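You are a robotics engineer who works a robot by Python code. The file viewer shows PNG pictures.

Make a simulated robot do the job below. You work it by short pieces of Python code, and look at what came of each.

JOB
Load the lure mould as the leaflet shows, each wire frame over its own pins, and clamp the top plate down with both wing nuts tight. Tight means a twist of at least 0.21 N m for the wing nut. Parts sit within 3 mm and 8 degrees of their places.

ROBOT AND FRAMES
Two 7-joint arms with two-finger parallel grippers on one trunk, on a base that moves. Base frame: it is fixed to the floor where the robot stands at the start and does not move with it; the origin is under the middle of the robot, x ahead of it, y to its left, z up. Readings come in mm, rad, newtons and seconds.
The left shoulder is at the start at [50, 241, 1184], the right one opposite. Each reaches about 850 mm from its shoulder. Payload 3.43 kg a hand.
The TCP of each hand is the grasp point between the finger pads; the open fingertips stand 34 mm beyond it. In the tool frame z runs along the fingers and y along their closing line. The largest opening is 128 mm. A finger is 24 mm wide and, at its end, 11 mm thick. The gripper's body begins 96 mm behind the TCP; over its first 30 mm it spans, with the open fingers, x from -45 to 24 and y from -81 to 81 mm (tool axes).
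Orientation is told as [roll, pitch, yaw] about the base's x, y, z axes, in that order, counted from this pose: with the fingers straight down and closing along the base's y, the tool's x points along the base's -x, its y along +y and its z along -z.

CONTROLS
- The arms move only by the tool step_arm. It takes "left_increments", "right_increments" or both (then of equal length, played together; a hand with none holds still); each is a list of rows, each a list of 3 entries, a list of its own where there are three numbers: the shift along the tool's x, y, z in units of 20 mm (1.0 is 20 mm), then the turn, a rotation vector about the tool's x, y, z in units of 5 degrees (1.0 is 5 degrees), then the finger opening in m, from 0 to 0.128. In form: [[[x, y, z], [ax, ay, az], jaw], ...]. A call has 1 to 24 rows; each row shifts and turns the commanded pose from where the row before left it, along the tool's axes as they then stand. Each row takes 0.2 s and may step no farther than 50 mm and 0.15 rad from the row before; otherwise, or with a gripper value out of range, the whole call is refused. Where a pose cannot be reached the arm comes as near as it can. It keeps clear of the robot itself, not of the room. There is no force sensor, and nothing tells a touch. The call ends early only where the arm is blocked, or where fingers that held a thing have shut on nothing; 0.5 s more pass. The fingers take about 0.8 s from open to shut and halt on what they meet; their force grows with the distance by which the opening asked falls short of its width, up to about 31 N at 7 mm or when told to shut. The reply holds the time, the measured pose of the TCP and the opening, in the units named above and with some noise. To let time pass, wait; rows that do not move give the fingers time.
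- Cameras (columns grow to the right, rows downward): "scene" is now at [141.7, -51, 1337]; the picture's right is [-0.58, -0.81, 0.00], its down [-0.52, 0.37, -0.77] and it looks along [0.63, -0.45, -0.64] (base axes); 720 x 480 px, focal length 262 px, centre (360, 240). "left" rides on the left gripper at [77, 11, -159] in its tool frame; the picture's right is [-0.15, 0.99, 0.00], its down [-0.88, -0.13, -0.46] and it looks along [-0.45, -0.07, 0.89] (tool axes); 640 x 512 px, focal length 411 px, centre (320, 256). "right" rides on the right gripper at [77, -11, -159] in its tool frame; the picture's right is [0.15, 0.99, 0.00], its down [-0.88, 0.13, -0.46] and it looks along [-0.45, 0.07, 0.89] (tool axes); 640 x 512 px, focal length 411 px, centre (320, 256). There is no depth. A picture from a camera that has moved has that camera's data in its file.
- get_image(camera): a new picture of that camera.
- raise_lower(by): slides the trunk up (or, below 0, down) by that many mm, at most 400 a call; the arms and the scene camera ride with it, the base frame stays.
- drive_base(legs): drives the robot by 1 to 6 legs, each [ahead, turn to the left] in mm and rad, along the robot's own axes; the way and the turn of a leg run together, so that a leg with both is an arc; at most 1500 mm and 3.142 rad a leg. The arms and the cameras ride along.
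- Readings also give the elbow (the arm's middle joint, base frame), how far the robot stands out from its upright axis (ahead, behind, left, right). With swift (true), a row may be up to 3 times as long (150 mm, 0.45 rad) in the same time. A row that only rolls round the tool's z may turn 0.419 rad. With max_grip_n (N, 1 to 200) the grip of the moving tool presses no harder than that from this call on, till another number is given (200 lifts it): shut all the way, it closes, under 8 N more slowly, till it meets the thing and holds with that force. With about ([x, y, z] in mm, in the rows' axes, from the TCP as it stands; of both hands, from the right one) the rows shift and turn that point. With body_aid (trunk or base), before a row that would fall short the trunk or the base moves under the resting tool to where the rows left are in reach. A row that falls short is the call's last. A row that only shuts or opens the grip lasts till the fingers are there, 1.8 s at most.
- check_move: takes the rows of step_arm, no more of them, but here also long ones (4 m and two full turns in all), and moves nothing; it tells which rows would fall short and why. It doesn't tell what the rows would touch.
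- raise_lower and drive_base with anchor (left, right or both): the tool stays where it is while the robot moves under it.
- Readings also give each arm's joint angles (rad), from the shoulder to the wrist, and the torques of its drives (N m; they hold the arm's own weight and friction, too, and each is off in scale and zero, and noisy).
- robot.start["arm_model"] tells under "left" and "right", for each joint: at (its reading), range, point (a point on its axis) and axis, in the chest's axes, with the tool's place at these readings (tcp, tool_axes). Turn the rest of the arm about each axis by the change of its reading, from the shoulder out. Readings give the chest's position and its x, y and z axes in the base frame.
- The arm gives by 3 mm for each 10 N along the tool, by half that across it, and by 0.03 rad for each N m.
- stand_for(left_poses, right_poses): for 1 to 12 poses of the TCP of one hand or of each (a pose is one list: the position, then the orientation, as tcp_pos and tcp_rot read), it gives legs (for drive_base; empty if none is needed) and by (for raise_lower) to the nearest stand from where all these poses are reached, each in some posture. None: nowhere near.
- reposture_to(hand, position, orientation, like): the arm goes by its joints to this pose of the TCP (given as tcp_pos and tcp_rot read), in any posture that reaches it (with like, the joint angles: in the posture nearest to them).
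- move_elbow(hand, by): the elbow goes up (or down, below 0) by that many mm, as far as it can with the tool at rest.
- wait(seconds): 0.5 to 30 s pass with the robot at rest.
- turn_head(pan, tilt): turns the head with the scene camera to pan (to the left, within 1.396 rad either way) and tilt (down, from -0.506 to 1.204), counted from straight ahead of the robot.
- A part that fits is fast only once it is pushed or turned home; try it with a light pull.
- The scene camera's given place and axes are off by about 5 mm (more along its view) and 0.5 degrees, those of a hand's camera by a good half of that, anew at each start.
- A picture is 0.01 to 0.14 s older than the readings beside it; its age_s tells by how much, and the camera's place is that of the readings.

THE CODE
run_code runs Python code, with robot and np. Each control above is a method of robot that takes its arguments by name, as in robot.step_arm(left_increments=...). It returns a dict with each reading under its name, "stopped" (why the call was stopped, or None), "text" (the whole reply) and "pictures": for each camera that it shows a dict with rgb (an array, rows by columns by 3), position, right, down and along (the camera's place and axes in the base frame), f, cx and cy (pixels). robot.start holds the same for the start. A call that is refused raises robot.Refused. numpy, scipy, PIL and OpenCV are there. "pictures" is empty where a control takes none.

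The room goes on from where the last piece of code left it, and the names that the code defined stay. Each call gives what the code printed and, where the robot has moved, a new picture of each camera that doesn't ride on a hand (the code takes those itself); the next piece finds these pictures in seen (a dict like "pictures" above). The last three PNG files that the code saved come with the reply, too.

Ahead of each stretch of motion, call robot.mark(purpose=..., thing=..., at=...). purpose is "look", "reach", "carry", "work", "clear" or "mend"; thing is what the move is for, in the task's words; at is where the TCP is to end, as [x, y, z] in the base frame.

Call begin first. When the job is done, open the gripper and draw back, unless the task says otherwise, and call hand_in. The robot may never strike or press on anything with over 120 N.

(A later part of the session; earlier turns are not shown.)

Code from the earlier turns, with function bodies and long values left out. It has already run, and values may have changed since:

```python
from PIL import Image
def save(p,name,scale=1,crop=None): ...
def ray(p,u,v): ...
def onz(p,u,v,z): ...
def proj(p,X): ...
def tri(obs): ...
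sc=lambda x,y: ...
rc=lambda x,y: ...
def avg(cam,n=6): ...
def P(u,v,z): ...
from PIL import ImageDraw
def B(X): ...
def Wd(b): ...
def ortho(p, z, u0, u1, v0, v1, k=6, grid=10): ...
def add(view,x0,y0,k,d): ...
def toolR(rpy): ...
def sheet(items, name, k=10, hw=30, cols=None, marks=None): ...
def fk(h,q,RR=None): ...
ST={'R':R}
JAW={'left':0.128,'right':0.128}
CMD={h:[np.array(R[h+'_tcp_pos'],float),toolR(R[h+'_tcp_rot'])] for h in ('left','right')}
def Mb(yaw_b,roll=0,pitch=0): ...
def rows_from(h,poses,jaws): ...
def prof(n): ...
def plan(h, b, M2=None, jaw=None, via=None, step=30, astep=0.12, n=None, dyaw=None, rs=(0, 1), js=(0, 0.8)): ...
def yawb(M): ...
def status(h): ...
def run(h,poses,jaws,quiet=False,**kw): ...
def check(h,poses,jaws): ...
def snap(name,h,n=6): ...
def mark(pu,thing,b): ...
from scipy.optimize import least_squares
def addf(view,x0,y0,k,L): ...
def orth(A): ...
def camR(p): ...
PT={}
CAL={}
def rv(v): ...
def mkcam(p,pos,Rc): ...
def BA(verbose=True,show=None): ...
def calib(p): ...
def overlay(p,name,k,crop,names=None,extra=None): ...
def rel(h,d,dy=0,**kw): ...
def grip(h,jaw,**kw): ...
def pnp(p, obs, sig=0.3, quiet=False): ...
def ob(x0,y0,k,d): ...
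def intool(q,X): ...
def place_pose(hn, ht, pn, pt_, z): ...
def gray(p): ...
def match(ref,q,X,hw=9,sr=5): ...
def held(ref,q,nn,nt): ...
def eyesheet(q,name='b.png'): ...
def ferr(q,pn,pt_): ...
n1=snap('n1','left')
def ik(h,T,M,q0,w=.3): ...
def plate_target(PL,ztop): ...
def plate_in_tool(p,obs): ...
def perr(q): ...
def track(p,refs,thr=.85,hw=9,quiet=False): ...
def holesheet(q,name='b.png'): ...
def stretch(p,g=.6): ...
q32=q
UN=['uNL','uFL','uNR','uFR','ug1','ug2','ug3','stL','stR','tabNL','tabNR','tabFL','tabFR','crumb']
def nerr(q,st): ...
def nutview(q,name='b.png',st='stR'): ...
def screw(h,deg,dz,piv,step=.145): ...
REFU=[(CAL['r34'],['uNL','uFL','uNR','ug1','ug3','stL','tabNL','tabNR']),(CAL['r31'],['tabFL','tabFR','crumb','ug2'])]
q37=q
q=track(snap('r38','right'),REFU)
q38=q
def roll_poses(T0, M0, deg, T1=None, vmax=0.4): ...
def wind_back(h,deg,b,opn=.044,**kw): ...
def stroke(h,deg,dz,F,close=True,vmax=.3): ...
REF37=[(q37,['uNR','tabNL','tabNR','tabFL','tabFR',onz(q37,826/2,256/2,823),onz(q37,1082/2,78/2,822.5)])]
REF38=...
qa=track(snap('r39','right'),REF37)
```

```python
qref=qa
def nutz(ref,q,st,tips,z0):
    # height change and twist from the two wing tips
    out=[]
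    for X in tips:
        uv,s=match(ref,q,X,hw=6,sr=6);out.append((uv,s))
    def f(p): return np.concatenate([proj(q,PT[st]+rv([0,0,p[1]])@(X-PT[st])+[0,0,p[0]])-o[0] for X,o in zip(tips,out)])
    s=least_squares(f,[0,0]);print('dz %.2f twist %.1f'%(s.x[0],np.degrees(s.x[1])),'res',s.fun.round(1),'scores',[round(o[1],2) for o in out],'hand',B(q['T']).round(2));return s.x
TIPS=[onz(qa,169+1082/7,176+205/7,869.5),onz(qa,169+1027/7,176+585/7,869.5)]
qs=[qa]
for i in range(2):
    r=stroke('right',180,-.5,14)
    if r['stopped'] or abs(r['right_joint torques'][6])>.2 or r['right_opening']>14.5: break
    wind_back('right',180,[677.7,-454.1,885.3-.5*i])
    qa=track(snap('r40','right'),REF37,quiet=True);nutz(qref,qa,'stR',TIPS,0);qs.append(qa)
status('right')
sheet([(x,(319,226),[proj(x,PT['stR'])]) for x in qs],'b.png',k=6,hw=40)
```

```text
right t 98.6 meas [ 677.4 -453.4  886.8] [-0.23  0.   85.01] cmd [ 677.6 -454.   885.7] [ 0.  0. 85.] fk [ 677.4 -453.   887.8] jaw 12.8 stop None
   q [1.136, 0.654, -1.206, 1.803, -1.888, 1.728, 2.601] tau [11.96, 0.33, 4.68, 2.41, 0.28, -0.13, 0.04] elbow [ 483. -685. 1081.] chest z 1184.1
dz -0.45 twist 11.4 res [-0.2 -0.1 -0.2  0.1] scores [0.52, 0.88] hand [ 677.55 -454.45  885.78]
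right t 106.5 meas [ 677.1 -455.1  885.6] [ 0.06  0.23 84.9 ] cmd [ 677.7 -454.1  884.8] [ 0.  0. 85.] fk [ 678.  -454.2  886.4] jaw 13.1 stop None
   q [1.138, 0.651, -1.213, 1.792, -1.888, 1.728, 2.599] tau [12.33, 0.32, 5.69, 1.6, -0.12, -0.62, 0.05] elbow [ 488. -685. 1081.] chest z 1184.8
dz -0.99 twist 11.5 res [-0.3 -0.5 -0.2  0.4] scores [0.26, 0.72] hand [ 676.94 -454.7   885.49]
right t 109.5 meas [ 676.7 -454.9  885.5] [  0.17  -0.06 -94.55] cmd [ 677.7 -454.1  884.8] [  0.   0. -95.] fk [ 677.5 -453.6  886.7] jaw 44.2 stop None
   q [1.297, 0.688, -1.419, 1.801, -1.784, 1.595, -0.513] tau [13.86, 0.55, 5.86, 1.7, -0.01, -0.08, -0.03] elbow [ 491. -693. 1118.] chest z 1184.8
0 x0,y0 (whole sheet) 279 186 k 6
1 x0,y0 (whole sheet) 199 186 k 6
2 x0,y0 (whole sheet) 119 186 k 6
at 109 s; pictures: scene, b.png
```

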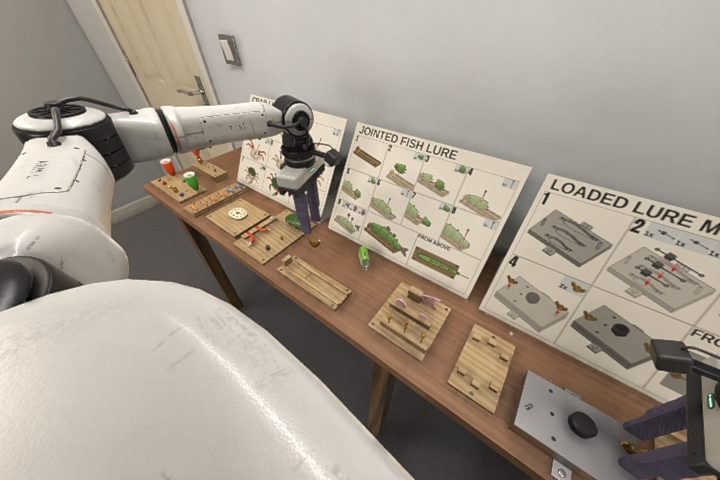

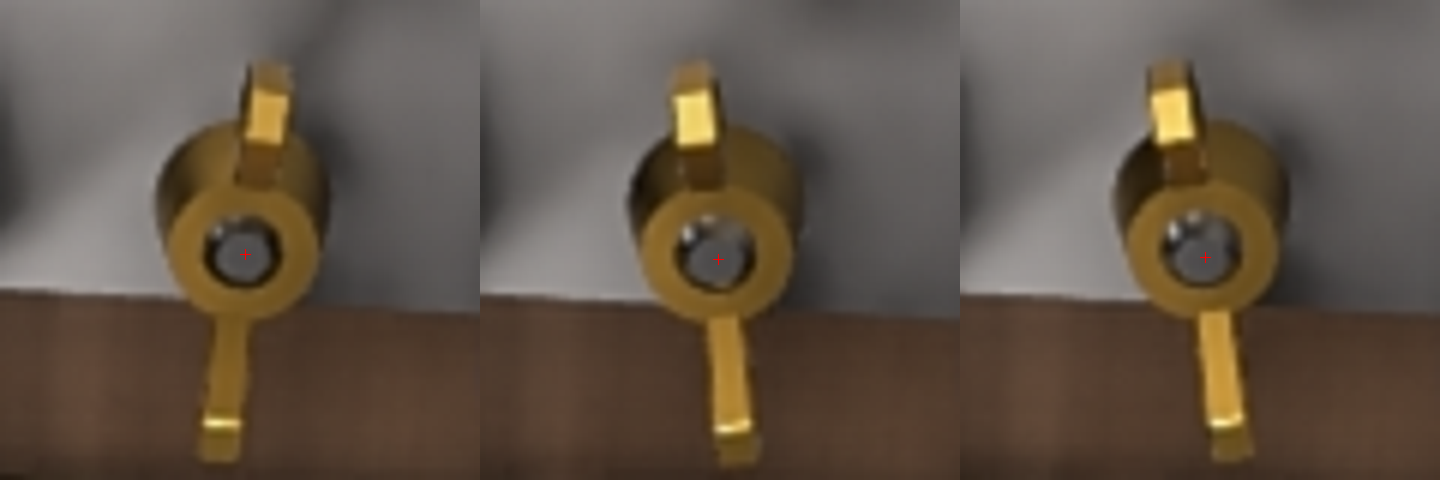

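```python
from scipy.ndimage import map_coordinates
def samp(q,X,ch):
    uv=proj(q,X)-.5;return map_coordinates(ch,[uv[:,1],uv[:,0]],order=3,mode='nearest')
def brass(q):
    a=q['rgb'].astype(float);return (a[...,1]-a[...,2]+.3*(a[...,0]-a[...,2]))/(a.sum(2)/3+15)
def circle_score(q,ctr,r,angs,chs):
    e=np.array([np.cos(angs),np.sin(angs),0*angs]).T
    return sum(np.abs(samp(q,ctr+e*(r-.3),c)-samp(q,ctr+e*(r+.3),c)).mean() for c in chs)
def cone_z(q,axis,zs,r,rng,ch=None):
    a0=np.arctan2(q['M'][1,0],q['M'][0,0]);angs=a0+np.radians(np.r_[np.arange(*rng,4),-np.arange(*rng,4)])
    chs=[q['rgb'][...,i].astype(float) for i in range(3)]
    sc_=np.array([circle_score(q,np.array([axis[0],axis[1],z]),r,angs,chs) for z in zs]);return zs[sc_.argmax()],sc_.max()
def circles(q,axis,L,k=14,hw=28):
    u,v=proj(q,axis);x0,y0=int(u)-hw,int(v)-hw-4
    im=Image.fromarray(stretch(q,.7)['rgb']).crop((x0,y0,x0+2*hw,y0+2*hw)).resize((2*hw*k,)*2,Image.BICUBIC);d=ImageDraw.Draw(im)
    a=np.radians(np.arange(0,360,6))
    for z,r,col in L:
        for x,y in (proj(q,np.c_[axis[0]+r*np.cos(a),axis[1]+r*np.sin(a),z+0*a])-[x0,y0])*k: d.ellipse([x-1,y-1,x+1,y+1],fill=col)
    return im
ax1=onz(q32,260+59.6,170+59.1,832.4)
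for r_ in (7.3,7.5,7.7): print('bench nut',r_,cone_z(q32,ax1,np.arange(819,827,.1),r_,(25,95)))
for x in qs:
    print([ (r_,)+cone_z(x,PT['stR'],np.arange(848,857,.1),r_,(30,90)) for r_ in (7.3,7.5,7.7)],[(r_,)+cone_z(x,PT['stR'],np.arange(858,866,.1),r_,(100,150)) for r_ in (6,6.2)])
ims=[circles(q32,ax1,[(822.4,7.5,'red'),(832.4,6.1,'cyan')]),circles(qa,PT['stR'],[(850,7.5,'blue'),(852.3,7.5,'red'),(862.3,6.1,'cyan'),(863.57,2.1,'lime')])]
S=Image.new('RGB',(1568,784));S.paste(ims[0],(0,0));S.paste(ims[1],(784,0));S.save('a.png')
```

```text
bench nut 7.3 (np.float64(821.8000000000006), np.float64(29.77451754527179))
bench nut 7.5 (np.float64(822.6000000000008), np.float64(28.030642975262058))
bench nut 7.7 (np.float64(823.300000000001), np.float64(25.6156103679913))
[(7.3, np.float64(852.0000000000009), np.float64(115.24385866881241)), (7.5, np.float64(852.8000000000011), np.float64(118.66725027214812)), (7.7, np.float64(853.6000000000013), np.float64(113.37855035272405))] [(6, np.float64(863.3000000000012), np.float64(70.40858322187067)), (6.2, np.float64(862.600000000001), np.float64(72.75892905632072))]
[(7.3, np.float64(851.7000000000008), np.float64(108.7233677048205)), (7.5, np.float64(852.500000000001), np.float64(112.47731892098787)), (7.7, np.float64(853.4000000000012), np.float64(108.41115844122454))] [(6, np.float64(862.9000000000011), np.float64(80.41378568955211)), (6.2, np.float64(862.300000000001), np.float64(80.31371448441567))]
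[(7.3, np.float64(851.0000000000007), np.float64(113.41096659543192)), (7.5, np.float64(851.8000000000009), np.float64(114.18135603193737)), (7.7, np.float64(852.7000000000011), np.float64(106.92137470848914))] [(6, np.float64(862.1000000000009), np.float64(83.06299878678409)), (6.2, np.float64(861.5000000000008), np.float64(85.2925213803922))]
at 109 s; pictures: a.png
```

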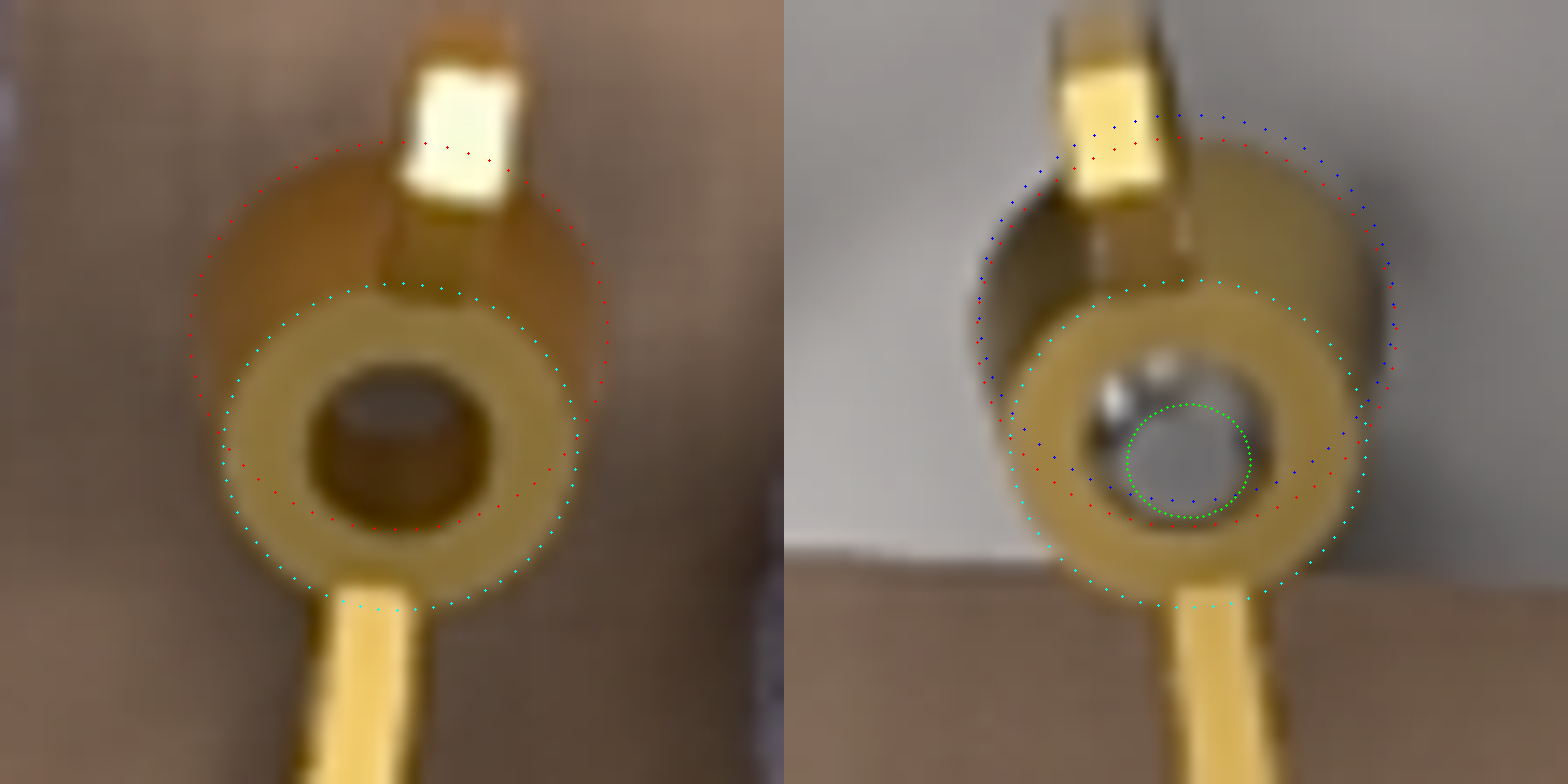

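```python
def wing_angle(q,axis,zb):
    # angle of the wings against the tool's x (deg, + is anticlockwise from above, i.e. trailing)
    a0=np.arctan2(q['M'][1,0],q['M'][0,0]);bm=brass(q);angs=np.radians(np.arange(-90,90,.5));sc_=[]
    rr=np.r_[np.arange(12.5,15.5,.5),-np.arange(10,15.5,.5)];zz=zb+np.minimum(16.5,10+(np.abs(rr)-5.5)*.95)
    for a in angs:
        e=np.array([np.cos(a0+a),np.sin(a0+a)]);n=np.array([-e[1],e[0]])
        X=np.concatenate([np.c_[axis[:2]+rr[:,None]*e+o*n,zz] for o in (-1.6,-.8,0,.8,1.6)])
        sc_.append(samp(q,X,bm).mean())
    sc_=np.array(sc_);w=np.clip(sc_-(sc_.max()*.7+np.median(sc_)*.3),0,None)
    a=np.degrees(np.angle((w*np.exp(2j*angs)).sum())/2);return a,(a+yawb(q['M'])[2]+90)%180-90
def nutstate(q,st,zguess=None):
    zb=cone_z(q,PT[st],np.arange(847,857,.1),7.5,(30,90))[0] if zguess is None else zguess
    a=wing_angle(q,PT[st],zb);print('  nut bottom %.1f, wings trail %.1f, wings abs %.1f'%(zb,*a),'hand',B(q['T']).round(1),yawb(q['M']).round(2));return zb,a[0],a[1]
for x in qs: nutstate(x,'stR')
for i in range(2):
    r=stroke('right',180,-.5,14)
    qb_=track(snap('r41','right'),REF38,quiet=True);nutstate(qb_,'stR',851.3-.5*i)
    if r['stopped'] or abs(r['right_joint torques'][6])>.2 or r['right_opening']>14.5: break
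    wind_back('right',180+(12 if i==1 else 0),[677.8,-454.0,884.6])
    qa=track(snap('r40','right'),REF37,quiet=True);nutstate(qa,'stR');qs.append(qa)
status('right')
sheet([(x,(319,226),[proj(x,PT['stR'])]) for x in [qb_]+qs[-2:]],'b.png',k=6,hw=40)
```

```text
nut bottom 852.8, wings trail 1.1, wings abs 85.7 hand [ 677.  -454.3  887.1] [ -0.06   0.07 -95.39]
  nut bottom 852.5, wings trail 14.2, wings abs -80.9 hand [ 677.6 -454.4  885.8] [ -0.02   0.09 -95.1 ]
  nut bottom 851.8, wings trail 16.8, wings abs -78.8 hand [ 676.9 -454.7  885.5] [  0.13  -0.06 -95.56]
right t 114.3 meas [ 676.2 -453.9  884.5] [-0.06 -0.11 85.01] cmd [ 677.7 -454.1  884.3] [ 0.  0. 85.] fk [ 677.  -454.   884.5] jaw 13.0 stop None
   q [1.143, 0.658, -1.22, 1.799, -1.881, 1.716, 2.599] tau [13.14, 1.09, 6.09, 1.75, -0.22, 0.06, 0.02] elbow [ 488. -686. 1085.] chest z 1182.8
  nut bottom 851.3, wings trail 21.8, wings abs -72.8 hand [ 676.9 -454.9  885.3] [-0.07 -0.19 85.45]
  nut bottom 851.4, wings trail 20.8, wings abs -74.3 hand [ 677.3 -454.2  885.2] [  0.4    0.01 -95.02]
right t 122.1 meas [ 676.3 -453.8  884.2] [ 0.11  0.17 85.18] cmd [ 677.8 -454.   884.1] [ 0.  0. 85.] fk [ 677.6 -454.9  885.4] jaw 13.2 stop None
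   q [1.14, 0.651, -1.218, 1.792, -1.885, 1.723, 2.595] tau [14.02, 0.04, 6.82, 2.09, -0.05, -0.61, 0.03] elbow [ 487. -684. 1082.] chest z 1184.7
  nut bottom 850.8, wings trail 22.1, wings abs -71.6 hand [ 677.1 -454.8  885. ] [ 0.17  0.08 86.28]
  nut bottom 851.1, wings trail 10.5, wings abs -73.2 hand [ 677.1 -454.2  885.1] [  0.11  -0.01 -83.69]
right t 125.5 meas [ 676.3 -454.1  884.9] [  0.     0.   -82.75] cmd [ 677.8 -454.   884.6] [  0.   0. -83.] fk [ 677.2 -455.1  885.5] jaw 44.2 stop None
   q [1.304, 0.689, -1.431, 1.799, -1.778, 1.585, -0.721] tau [13.9, 1.37, 5.93, 1.63, 0.03, -0.09, -0.05] elbow [ 491. -694. 1122.] chest z 1184.7
0 x0,y0 (whole sheet) 279 186 k 6
1 x0,y0 (whole sheet) 199 186 k 6
2 x0,y0 (whole sheet) 119 186 k 6
at 125 s; pictures: scene, b.png
```

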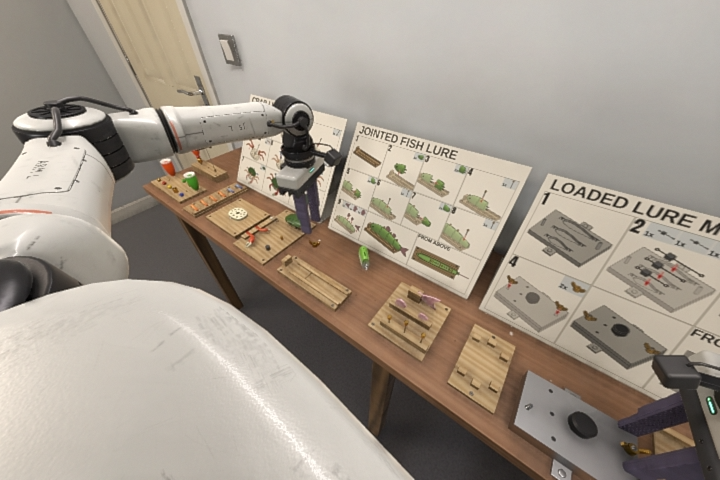

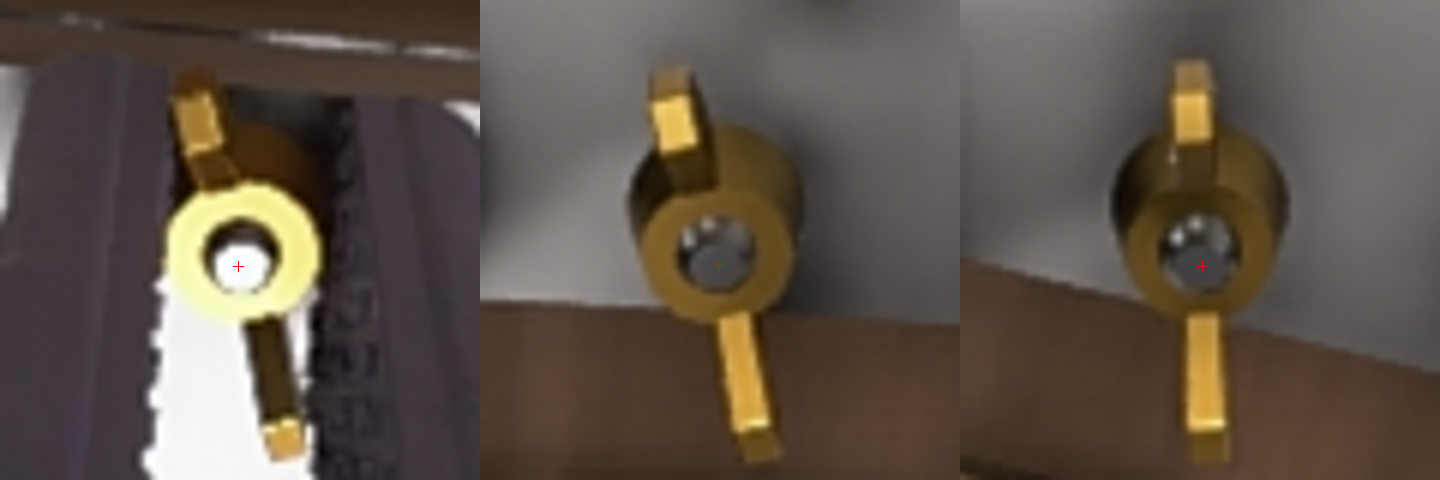

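```python
def gripped_state(h,zb=850.3):
    q=calib(snap('tmp',h,4));r=ST['R']
    a=wing_angle(q,q['T']+q['M']@np.array([0,0,20.]),zb)
    tau=r[h+'_joint torques'][6];lag=(yawb(q['M'])[2]-yawb(CMD[h][1])[2]+180)%360-180
    print('  t %.1f yaw %.1f trail %.1f abs %.1f jaw %.1f tau7 %.2f hand lag %.2f z %.1f'%(r['clock'],yawb(q['M'])[2],a[0],a[1],r[h+'_opening'],tau,lag,q['T'][2]),r['stopped'] or '')
    return q,a[0],r[h+'_opening'],tau
def turn(h,deg,F,close=False,vmax=.25):
    T,M=CMD[h];ps=([(T,M)] if close else [])+roll_poses(T,M,-deg,T+[0,0,-deg/360],vmax=vmax);return run(h,ps,[0.]*len(ps),max_grip_n=F,quiet=True)
def feel(h,steps,F=20):
    for i,d in enumerate(steps):
        r=turn(h,d,F,close=(JAW[h]>0));q,tr,jaw,tau=gripped_state(h)
        if r['stopped'] or tr>25 or jaw>14 or abs(tau)>.14: return True,q
    return False,q
hit,q=feel('right',[36]*5)
print(hit);sheet([(q,(319,226))],'b.png',k=8,hw=40)
```

```text
t 128.1 yaw -119.0 trail 13.6 abs 74.6 jaw 12.9 tau7 0.01 hand lag -0.02 z 885.5 
  t 129.2 yaw -155.3 trail 14.7 abs 39.4 jaw 12.9 tau7 0.03 hand lag -0.29 z 885.7 
  t 130.3 yaw 168.8 trail 14.6 abs 3.4 jaw 12.8 tau7 0.04 hand lag -0.21 z 886.0 
  t 131.5 yaw 132.8 trail 15.2 abs -32.1 jaw 12.8 tau7 -0.09 hand lag -0.23 z 885.5 
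  t 132.7 yaw 97.1 trail 14.6 abs -68.3 jaw 12.8 tau7 0.05 hand lag 0.09 z 885.9 
False
0 x0,y0 (whole sheet) 279 186 k 8
at 133 s; pictures: scene, b.png
```

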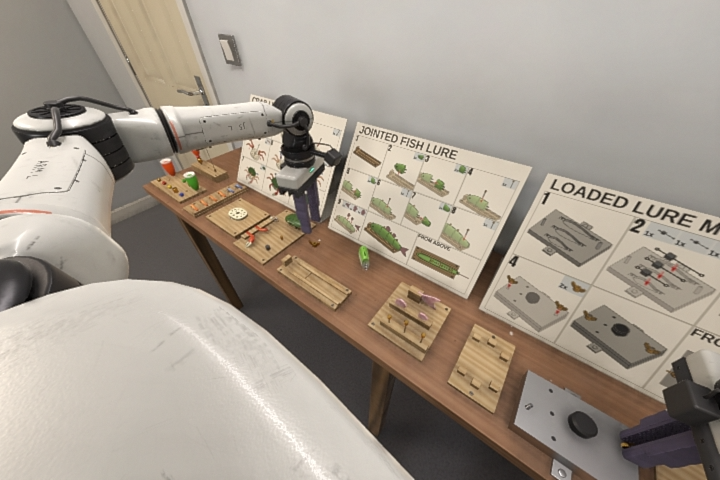

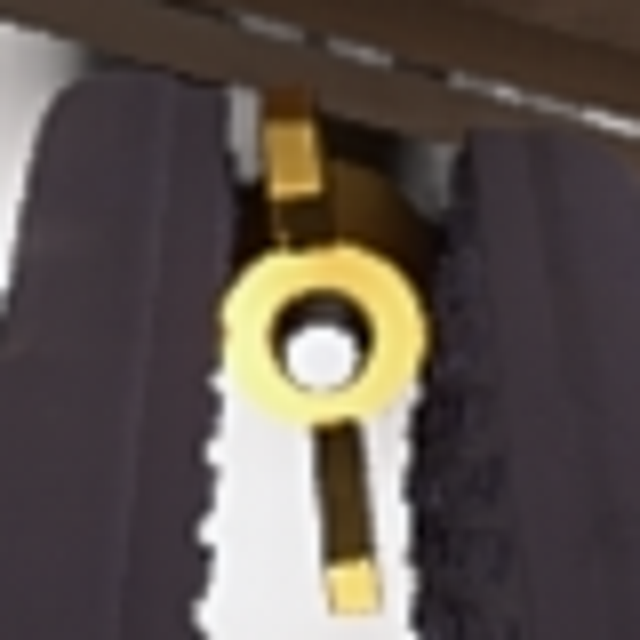

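```python
wind_back('right',198,[677.8,-454.0,884.4])
qa=track(snap('r42','right'),REF37,quiet=True);nutstate(qa,'stR')
hit,q=feel('right',[45]*4)
print(hit);sheet([(qa,(319,226)),(q,(319,226))],'b.png',k=8,hw=40);status('right')
```

```text
nut bottom 850.5, wings trail -1.6, wings abs -66.6 hand [ 678.  -454.6  885.1] [  0.07   0.07 -65.02]
  t 138.6 yaw -110.1 trail -0.1 abs 69.7 jaw 12.9 tau7 0.03 hand lag -0.13 z 885.0 
  t 139.9 yaw -155.0 trail 1.4 abs 26.3 jaw 12.9 tau7 0.03 hand lag -0.03 z 884.8 
  t 141.2 yaw 160.1 trail -0.0 abs -19.9 jaw 12.9 tau7 0.05 hand lag 0.14 z 884.9 
  t 142.6 yaw 114.7 trail 0.9 abs -64.4 jaw 12.9 tau7 0.01 hand lag -0.26 z 884.5 
False
0 x0,y0 (whole sheet) 279 186 k 8
1 x0,y0 (whole sheet) 199 186 k 8
right t 142.6 meas [ 676.6 -454.7  884. ] [ -0.17   0.06 114.75] cmd [ 677.8 -454.   883.9] [  0.   0. 115.] fk [ 677.4 -453.3  885.2] jaw 12.9 stop None
   q [1.168, 0.663, -1.253, 1.799, -1.866, 1.696, 2.087] tau [12.01, 0.88, 5.45, 1.7, -0.12, -0.05, 0.01] elbow [ 488. -686. 1088.] chest z 1183.4
at 143 s; pictures: scene, b.png
```

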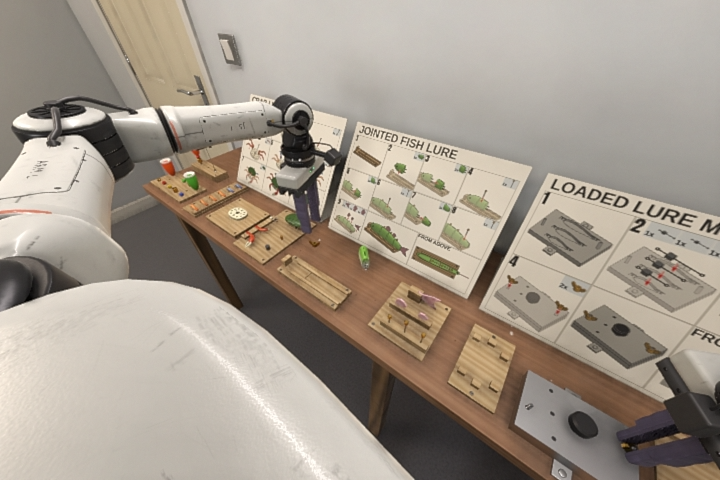

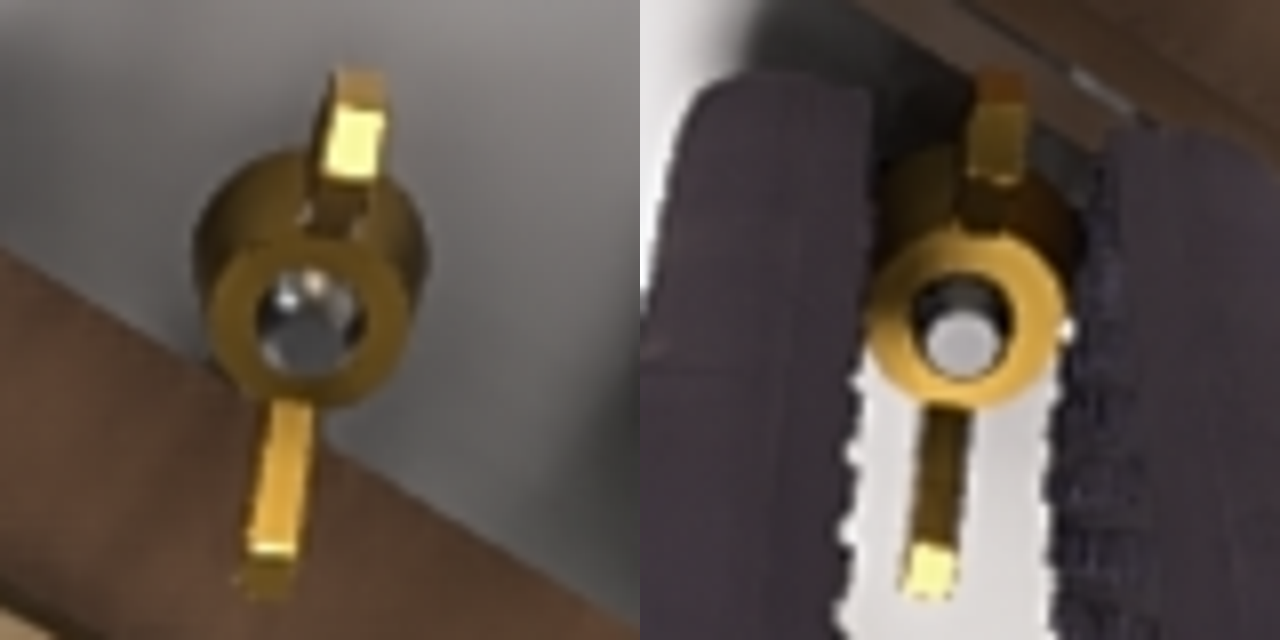

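```python
wind_back('right',182,[677.7,-454.0,884.3])
qa=track(snap('r43','right'),REF37,quiet=True);nutstate(qa,'stR')
hit,q=feel('right',[40]*5)
print(hit);sheet([(qa,(319,226)),(q,(319,226))],'b.png',k=8,hw=40);status('right')
```

```text
nut bottom 849.9, wings trail -1.6, wings abs -65.2 hand [ 678.4 -454.   885.4] [  0.18   0.   -63.65]
  t 148.2 yaw -103.2 trail -0.1 abs 76.7 jaw 12.6 tau7 0.05 hand lag -0.21 z 885.3 
  t 149.3 yaw -143.3 trail 0.6 abs 37.3 jaw 12.6 tau7 0.02 hand lag -0.33 z 885.0 
  t 150.5 yaw 176.9 trail 19.8 abs 16.7 jaw 12.4 tau7 0.15 hand lag -0.05 z 886.3 
True
0 x0,y0 (whole sheet) 279 186 k 8
1 x0,y0 (whole sheet) 199 186 k 8
right t 150.5 meas [ 677.4 -453.5  886.2] [  0.     0.23 177.03] cmd [ 677.7 -454.   884. ] [  0.   0. 177.] fk [ 679.  -454.7  885.9] jaw 12.4 stop None
   q [1.234, 0.679, -1.337, 1.799, -1.826, 1.642, 1.018] tau [11.32, 0.91, 4.91, 2.17, 0.51, 0.27, 0.15] elbow [ 490. -689. 1106.] chest z 1183.9
at 150 s; pictures: scene, b.png
```

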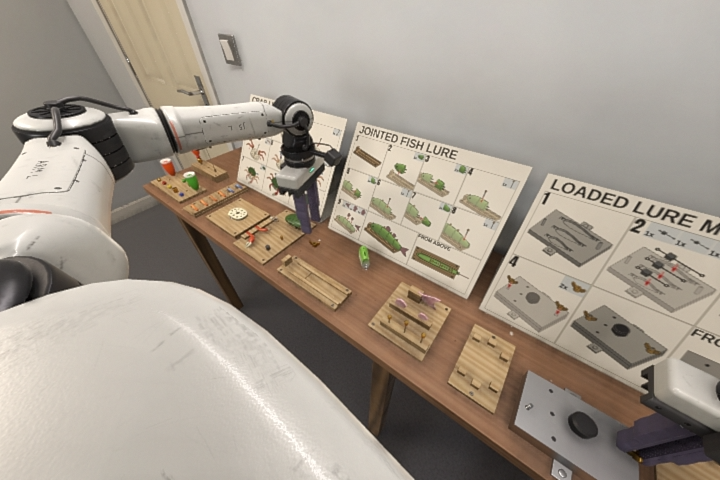

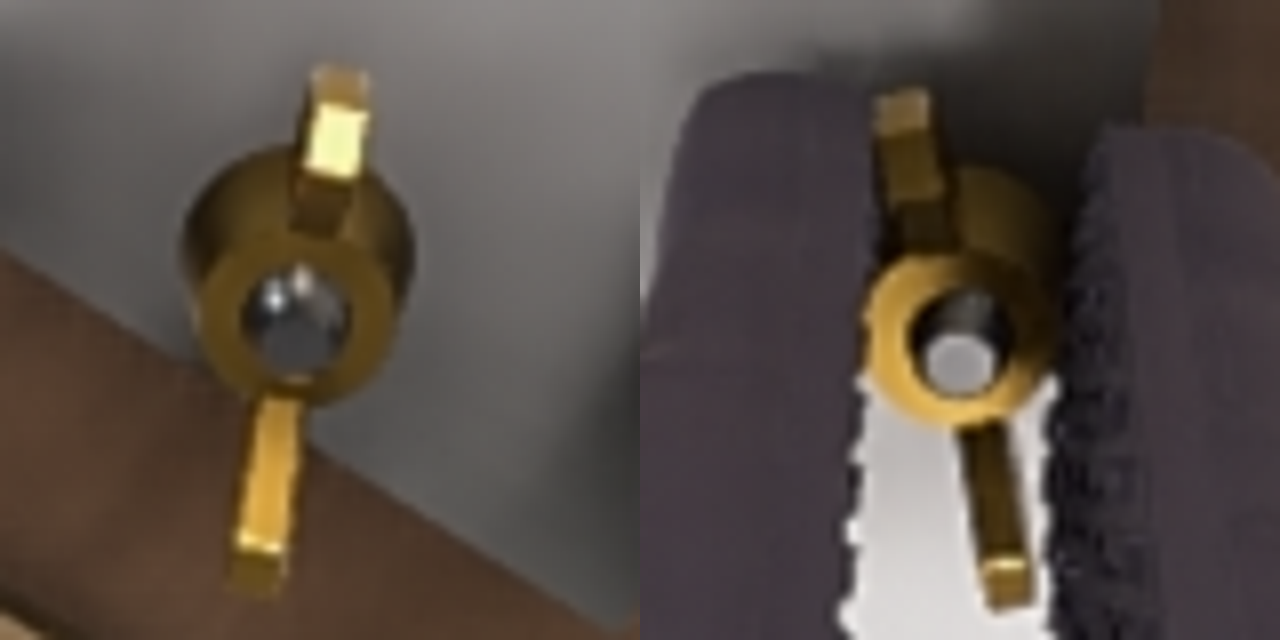

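```python
for i in range(6):
    r=turn('right',7,20);q,tr,jaw,tau=gripped_state('right')
    if r['stopped'] or tau>.38 or jaw>16.5: break
sheet([(q,(319,226))],'b.png',k=8,hw=40);status('right')
```

```text
t 151.0 yaw 170.1 trail 21.4 abs 11.5 jaw 12.5 tau7 0.21 hand lag 0.12 z 886.3 
  t 151.5 yaw 163.2 trail 22.0 abs 5.2 jaw 12.7 tau7 0.31 hand lag 0.20 z 886.3 
  t 152.0 yaw 156.5 trail 22.8 abs -0.7 jaw 12.8 tau7 0.39 hand lag 0.50 z 886.6 
0 x0,y0 (whole sheet) 279 186 k 8
right t 152.0 meas [ 677.1 -453.7  886.3] [ -0.     0.29 156.52] cmd [ 677.7 -454.   883.9] [  0.   0. 156.] fk [ 678.2 -455.   885.7] jaw 12.8 stop None
   q [1.213, 0.674, -1.311, 1.799, -1.84, 1.662, 1.368] tau [11.44, 1.44, 4.23, 1.79, 0.4, 0.52, 0.39] elbow [ 491. -689. 1100.] chest z 1183.9
at 152 s; pictures: scene, b.png
```

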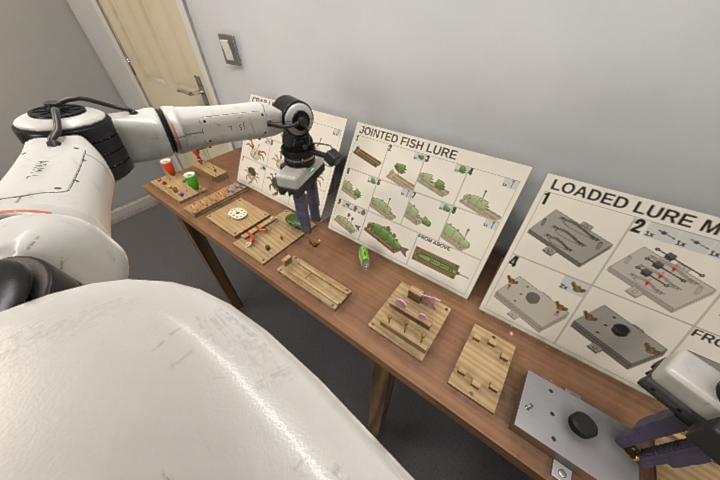

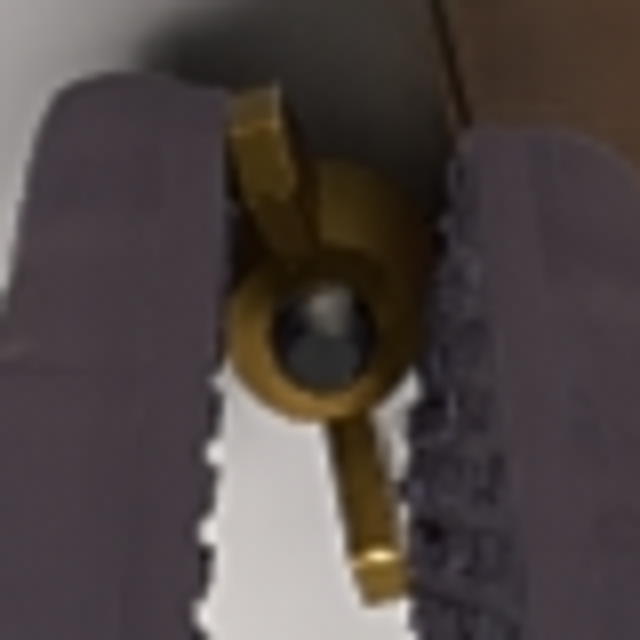

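```python
mark('clear','right wing nut',[590,-630,1000])
grip('right',0.044)
q=track(snap('r44','right'),REFU+REF38,quiet=True);nutstate(q,'stR');nutstate(q,'stR',850)
c0=B(CMD['right'][0])
pl=plan('right',[590,-630,1000],via=[[c0[0],c0[1],960],[c0[0],c0[1]-10,985]],step=35)
check('right',*pl)
overlay(q,'a.png',3,(120,60,520,370),names=UN)
c=calib(n1)
print('nut2',B(onz(c,260+464/8,150+293/8,832.5)))
```

```text
right t 152.7 meas [ 679.4 -454.2  885.7] [  0.     0.   155.83] cmd [ 677.7 -454.   883.9] [  0.   0. 156.] fk [ 678.1 -454.9  884.7] jaw 44.0 stop None
   q [1.21, 0.674, -1.309, 1.796, -1.838, 1.66, 1.375] tau [13.66, 0.86, 6.08, 1.77, -0.05, -0.04, 0.02] elbow [ 488. -688. 1096.] chest z 1183.8
  nut bottom 851.2, wings trail 23.9, wings abs -0.3 hand [ 677.2 -455.   884.5] [ -0.     0.05 155.76]
  nut bottom 850.0, wings trail 23.9, wings abs -0.4 hand [ 677.2 -455.   884.5] [ -0.     0.05 155.76]
every row is in reach
uNR 741 773; uFR 604 274; ug1 224 824; ug2 113 689; stR 595 511; tabNL 369 871; tabNR 469 849; tabFL 87 252; tabFR 213 216; 
nut2 [736.673 225.014 832.5  ]
at 153 s; pictures: scene, a.png
```

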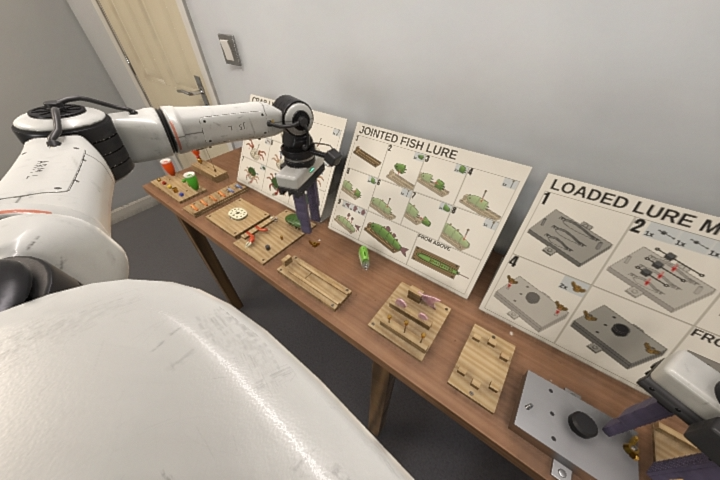

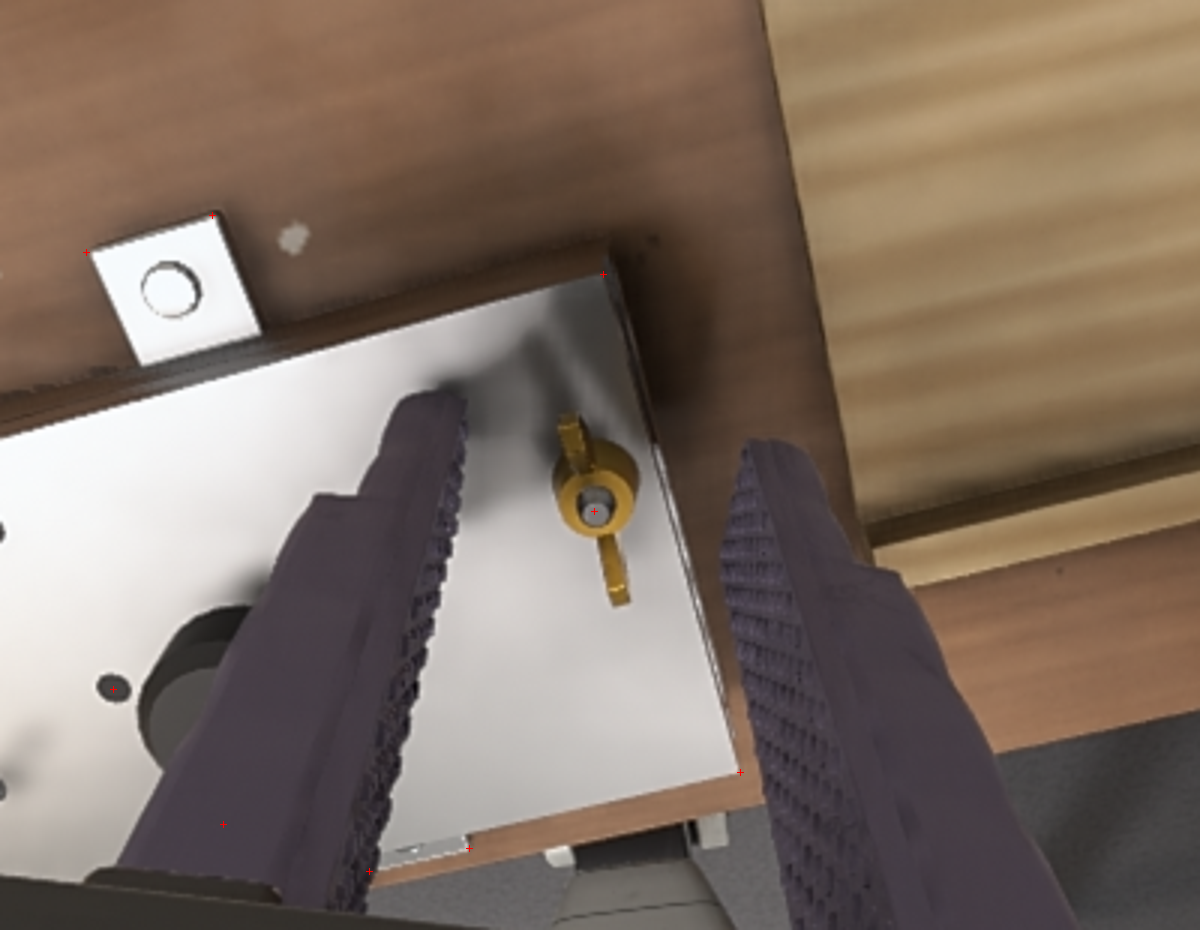

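```python
run('right',*pl)
b=np.array([736.1,223.8,856.4])
mark('reach','left wing nut',b)
run('left',*plan('left',b,Mb(113.4,.1,.1),0.028,via=[[736.1,223.8,895]],step=20,rs=(0,.6),js=(0,.6)))
n2=snap('n2','left');cn1=calib(n1);PT['n2c']=onz(cn1,260+464/8,150+293/8,832.5)
overlay(n2,'a.png',2,(0,0,640,380),names=['n2c'])
overlay(n2,'b.png',10,(260,170,380,280),names=['n2c'])
```

```text
right t 155.2 meas [ 588.  -628.3 1001.6] [ -0.23  -0.06 156.06] cmd [ 590. -630. 1000.] [  0.   0. 156.] fk [ 590.3 -628.9 1000.9] jaw 44.0 stop None
   q [1.388, 1.293, -1.178, 2.042, -1.517, 1.782, 1.047] tau [9.35, 1.47, 5.51, -0.06, -0.13, 0.06, -0.02] elbow [ 337. -786. 1172.] chest z 1182.7
left t 156.6 meas [737.1 225.  858.5] [  0.23  -0.23 113.31] cmd [736.1 223.8 856.4] [  0.1   0.1 113.4] fk [737.6 225.9 859. ] jaw 28.1 stop None
   q [1.545, 1.337, -1.819, 1.484, -1.553, 1.304, -0.901] tau [8.75, 0.64, 6.24, 0.0, -0.15, -0.19, -0.02] elbow [ 453.  280. 1176.] chest z 1182.7
n2c 639 454; 
n2c 593 568;
at 157 s; pictures: scene, a.png, b.png
```

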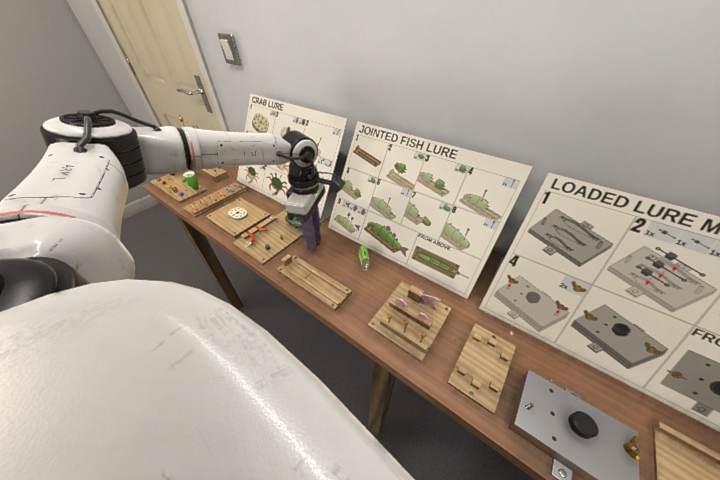

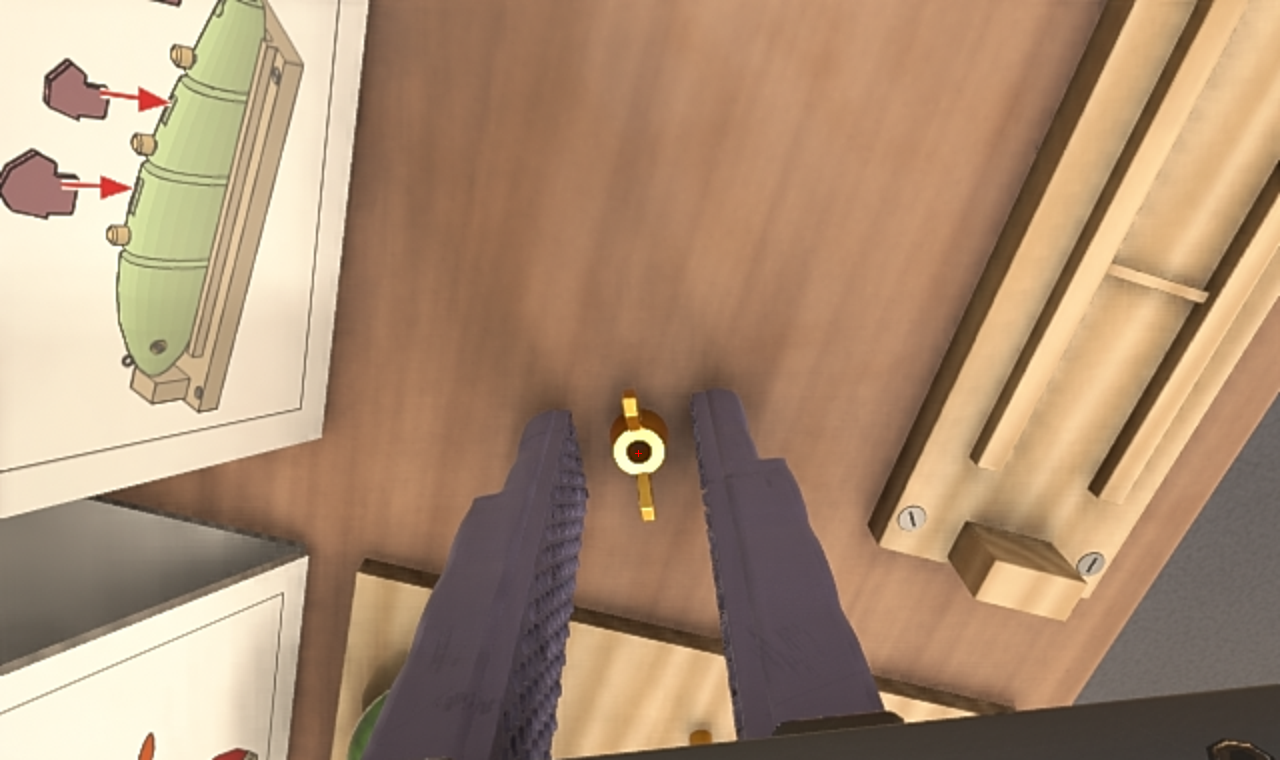

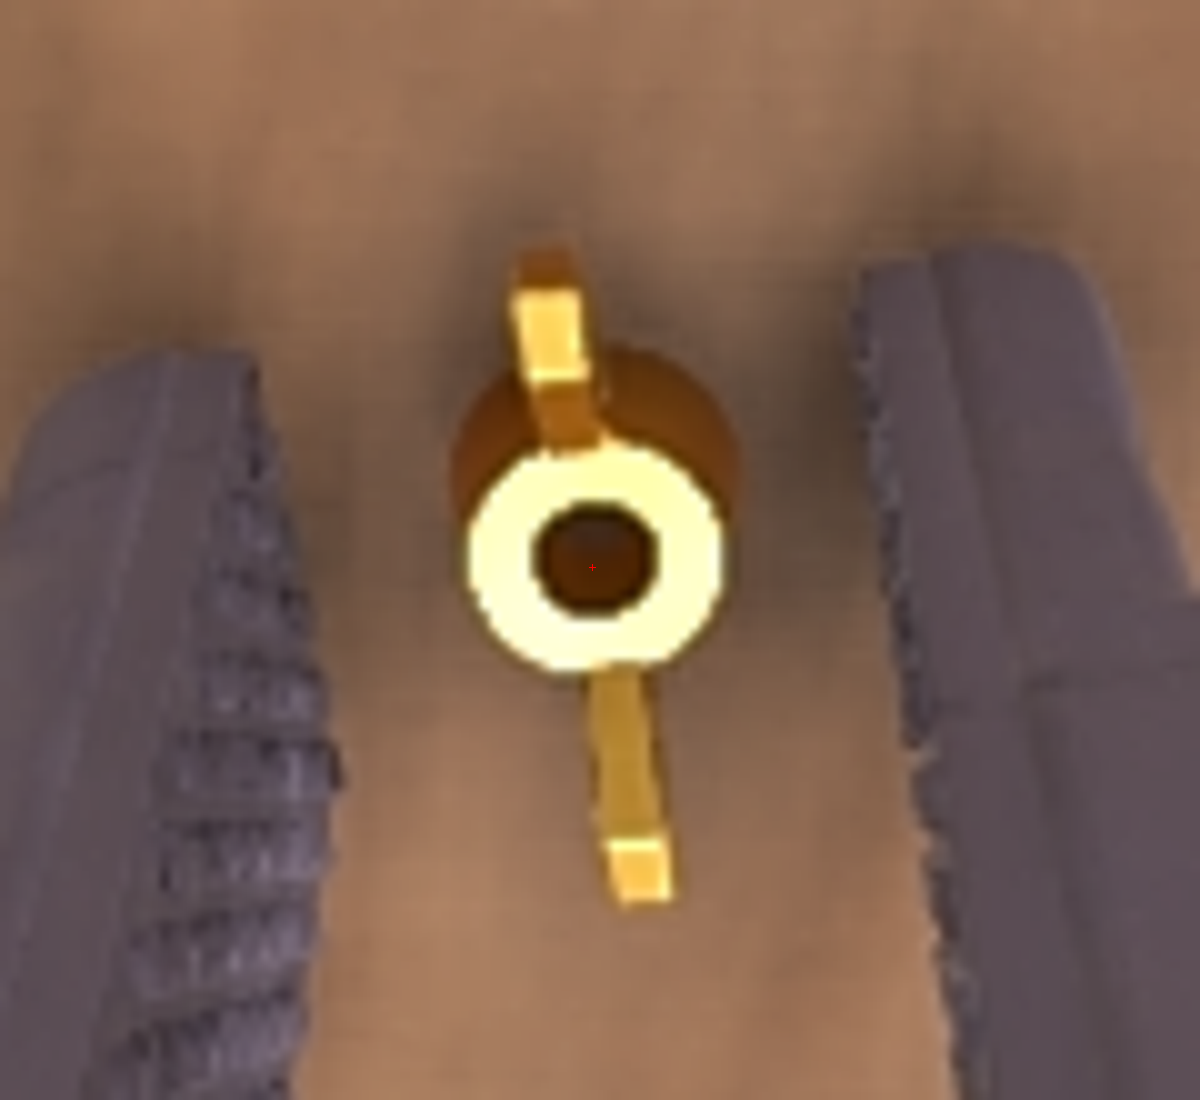

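```python
grip('left',0.0,max_grip_n=20)
n3=snap('n3','left');cn2=calib(n2)
q=track(n3,[(cn2,[onz(cn2,x/2,y/2,z) for x,y,z in [(912,518,832),(1091,565,832),(322,436,823),(358,573,830),(308,556,823),(1110,268,840)]])])
qn3=q
overlay(q,'b.png',10,(260,170,380,280),names=['n2c'])
```

```text
left t 157.7 meas [737.1 225.1 858.4] [  0.23  -0.23 113.31] cmd [736.1 223.8 856.4] [  0.1   0.1 113.4] fk [738.  225.5 859. ] jaw 12.5 stop None
   q [1.545, 1.337, -1.819, 1.485, -1.553, 1.302, -0.901] tau [8.5, -0.01, 6.28, -0.44, -0.03, -0.07, -0.09] elbow [ 453.  280. 1176.] chest z 1182.7
pnp [736.79 224.97 858.38] [  0.22  -0.2  113.32] res [[-0.0, 0.1], [-0.0, -0.0], [0.1, -0.0], [-0.0, -0.0], [-0.0, -0.0], [0.1, -0.0]]
[('*', 0.97), ('*', 0.98), ('*', 0.99), ('*', 0.99), ('*', 0.99), ('*', 0.99)]
n2c 589 572;
at 158 s; pictures: scene, b.png
```

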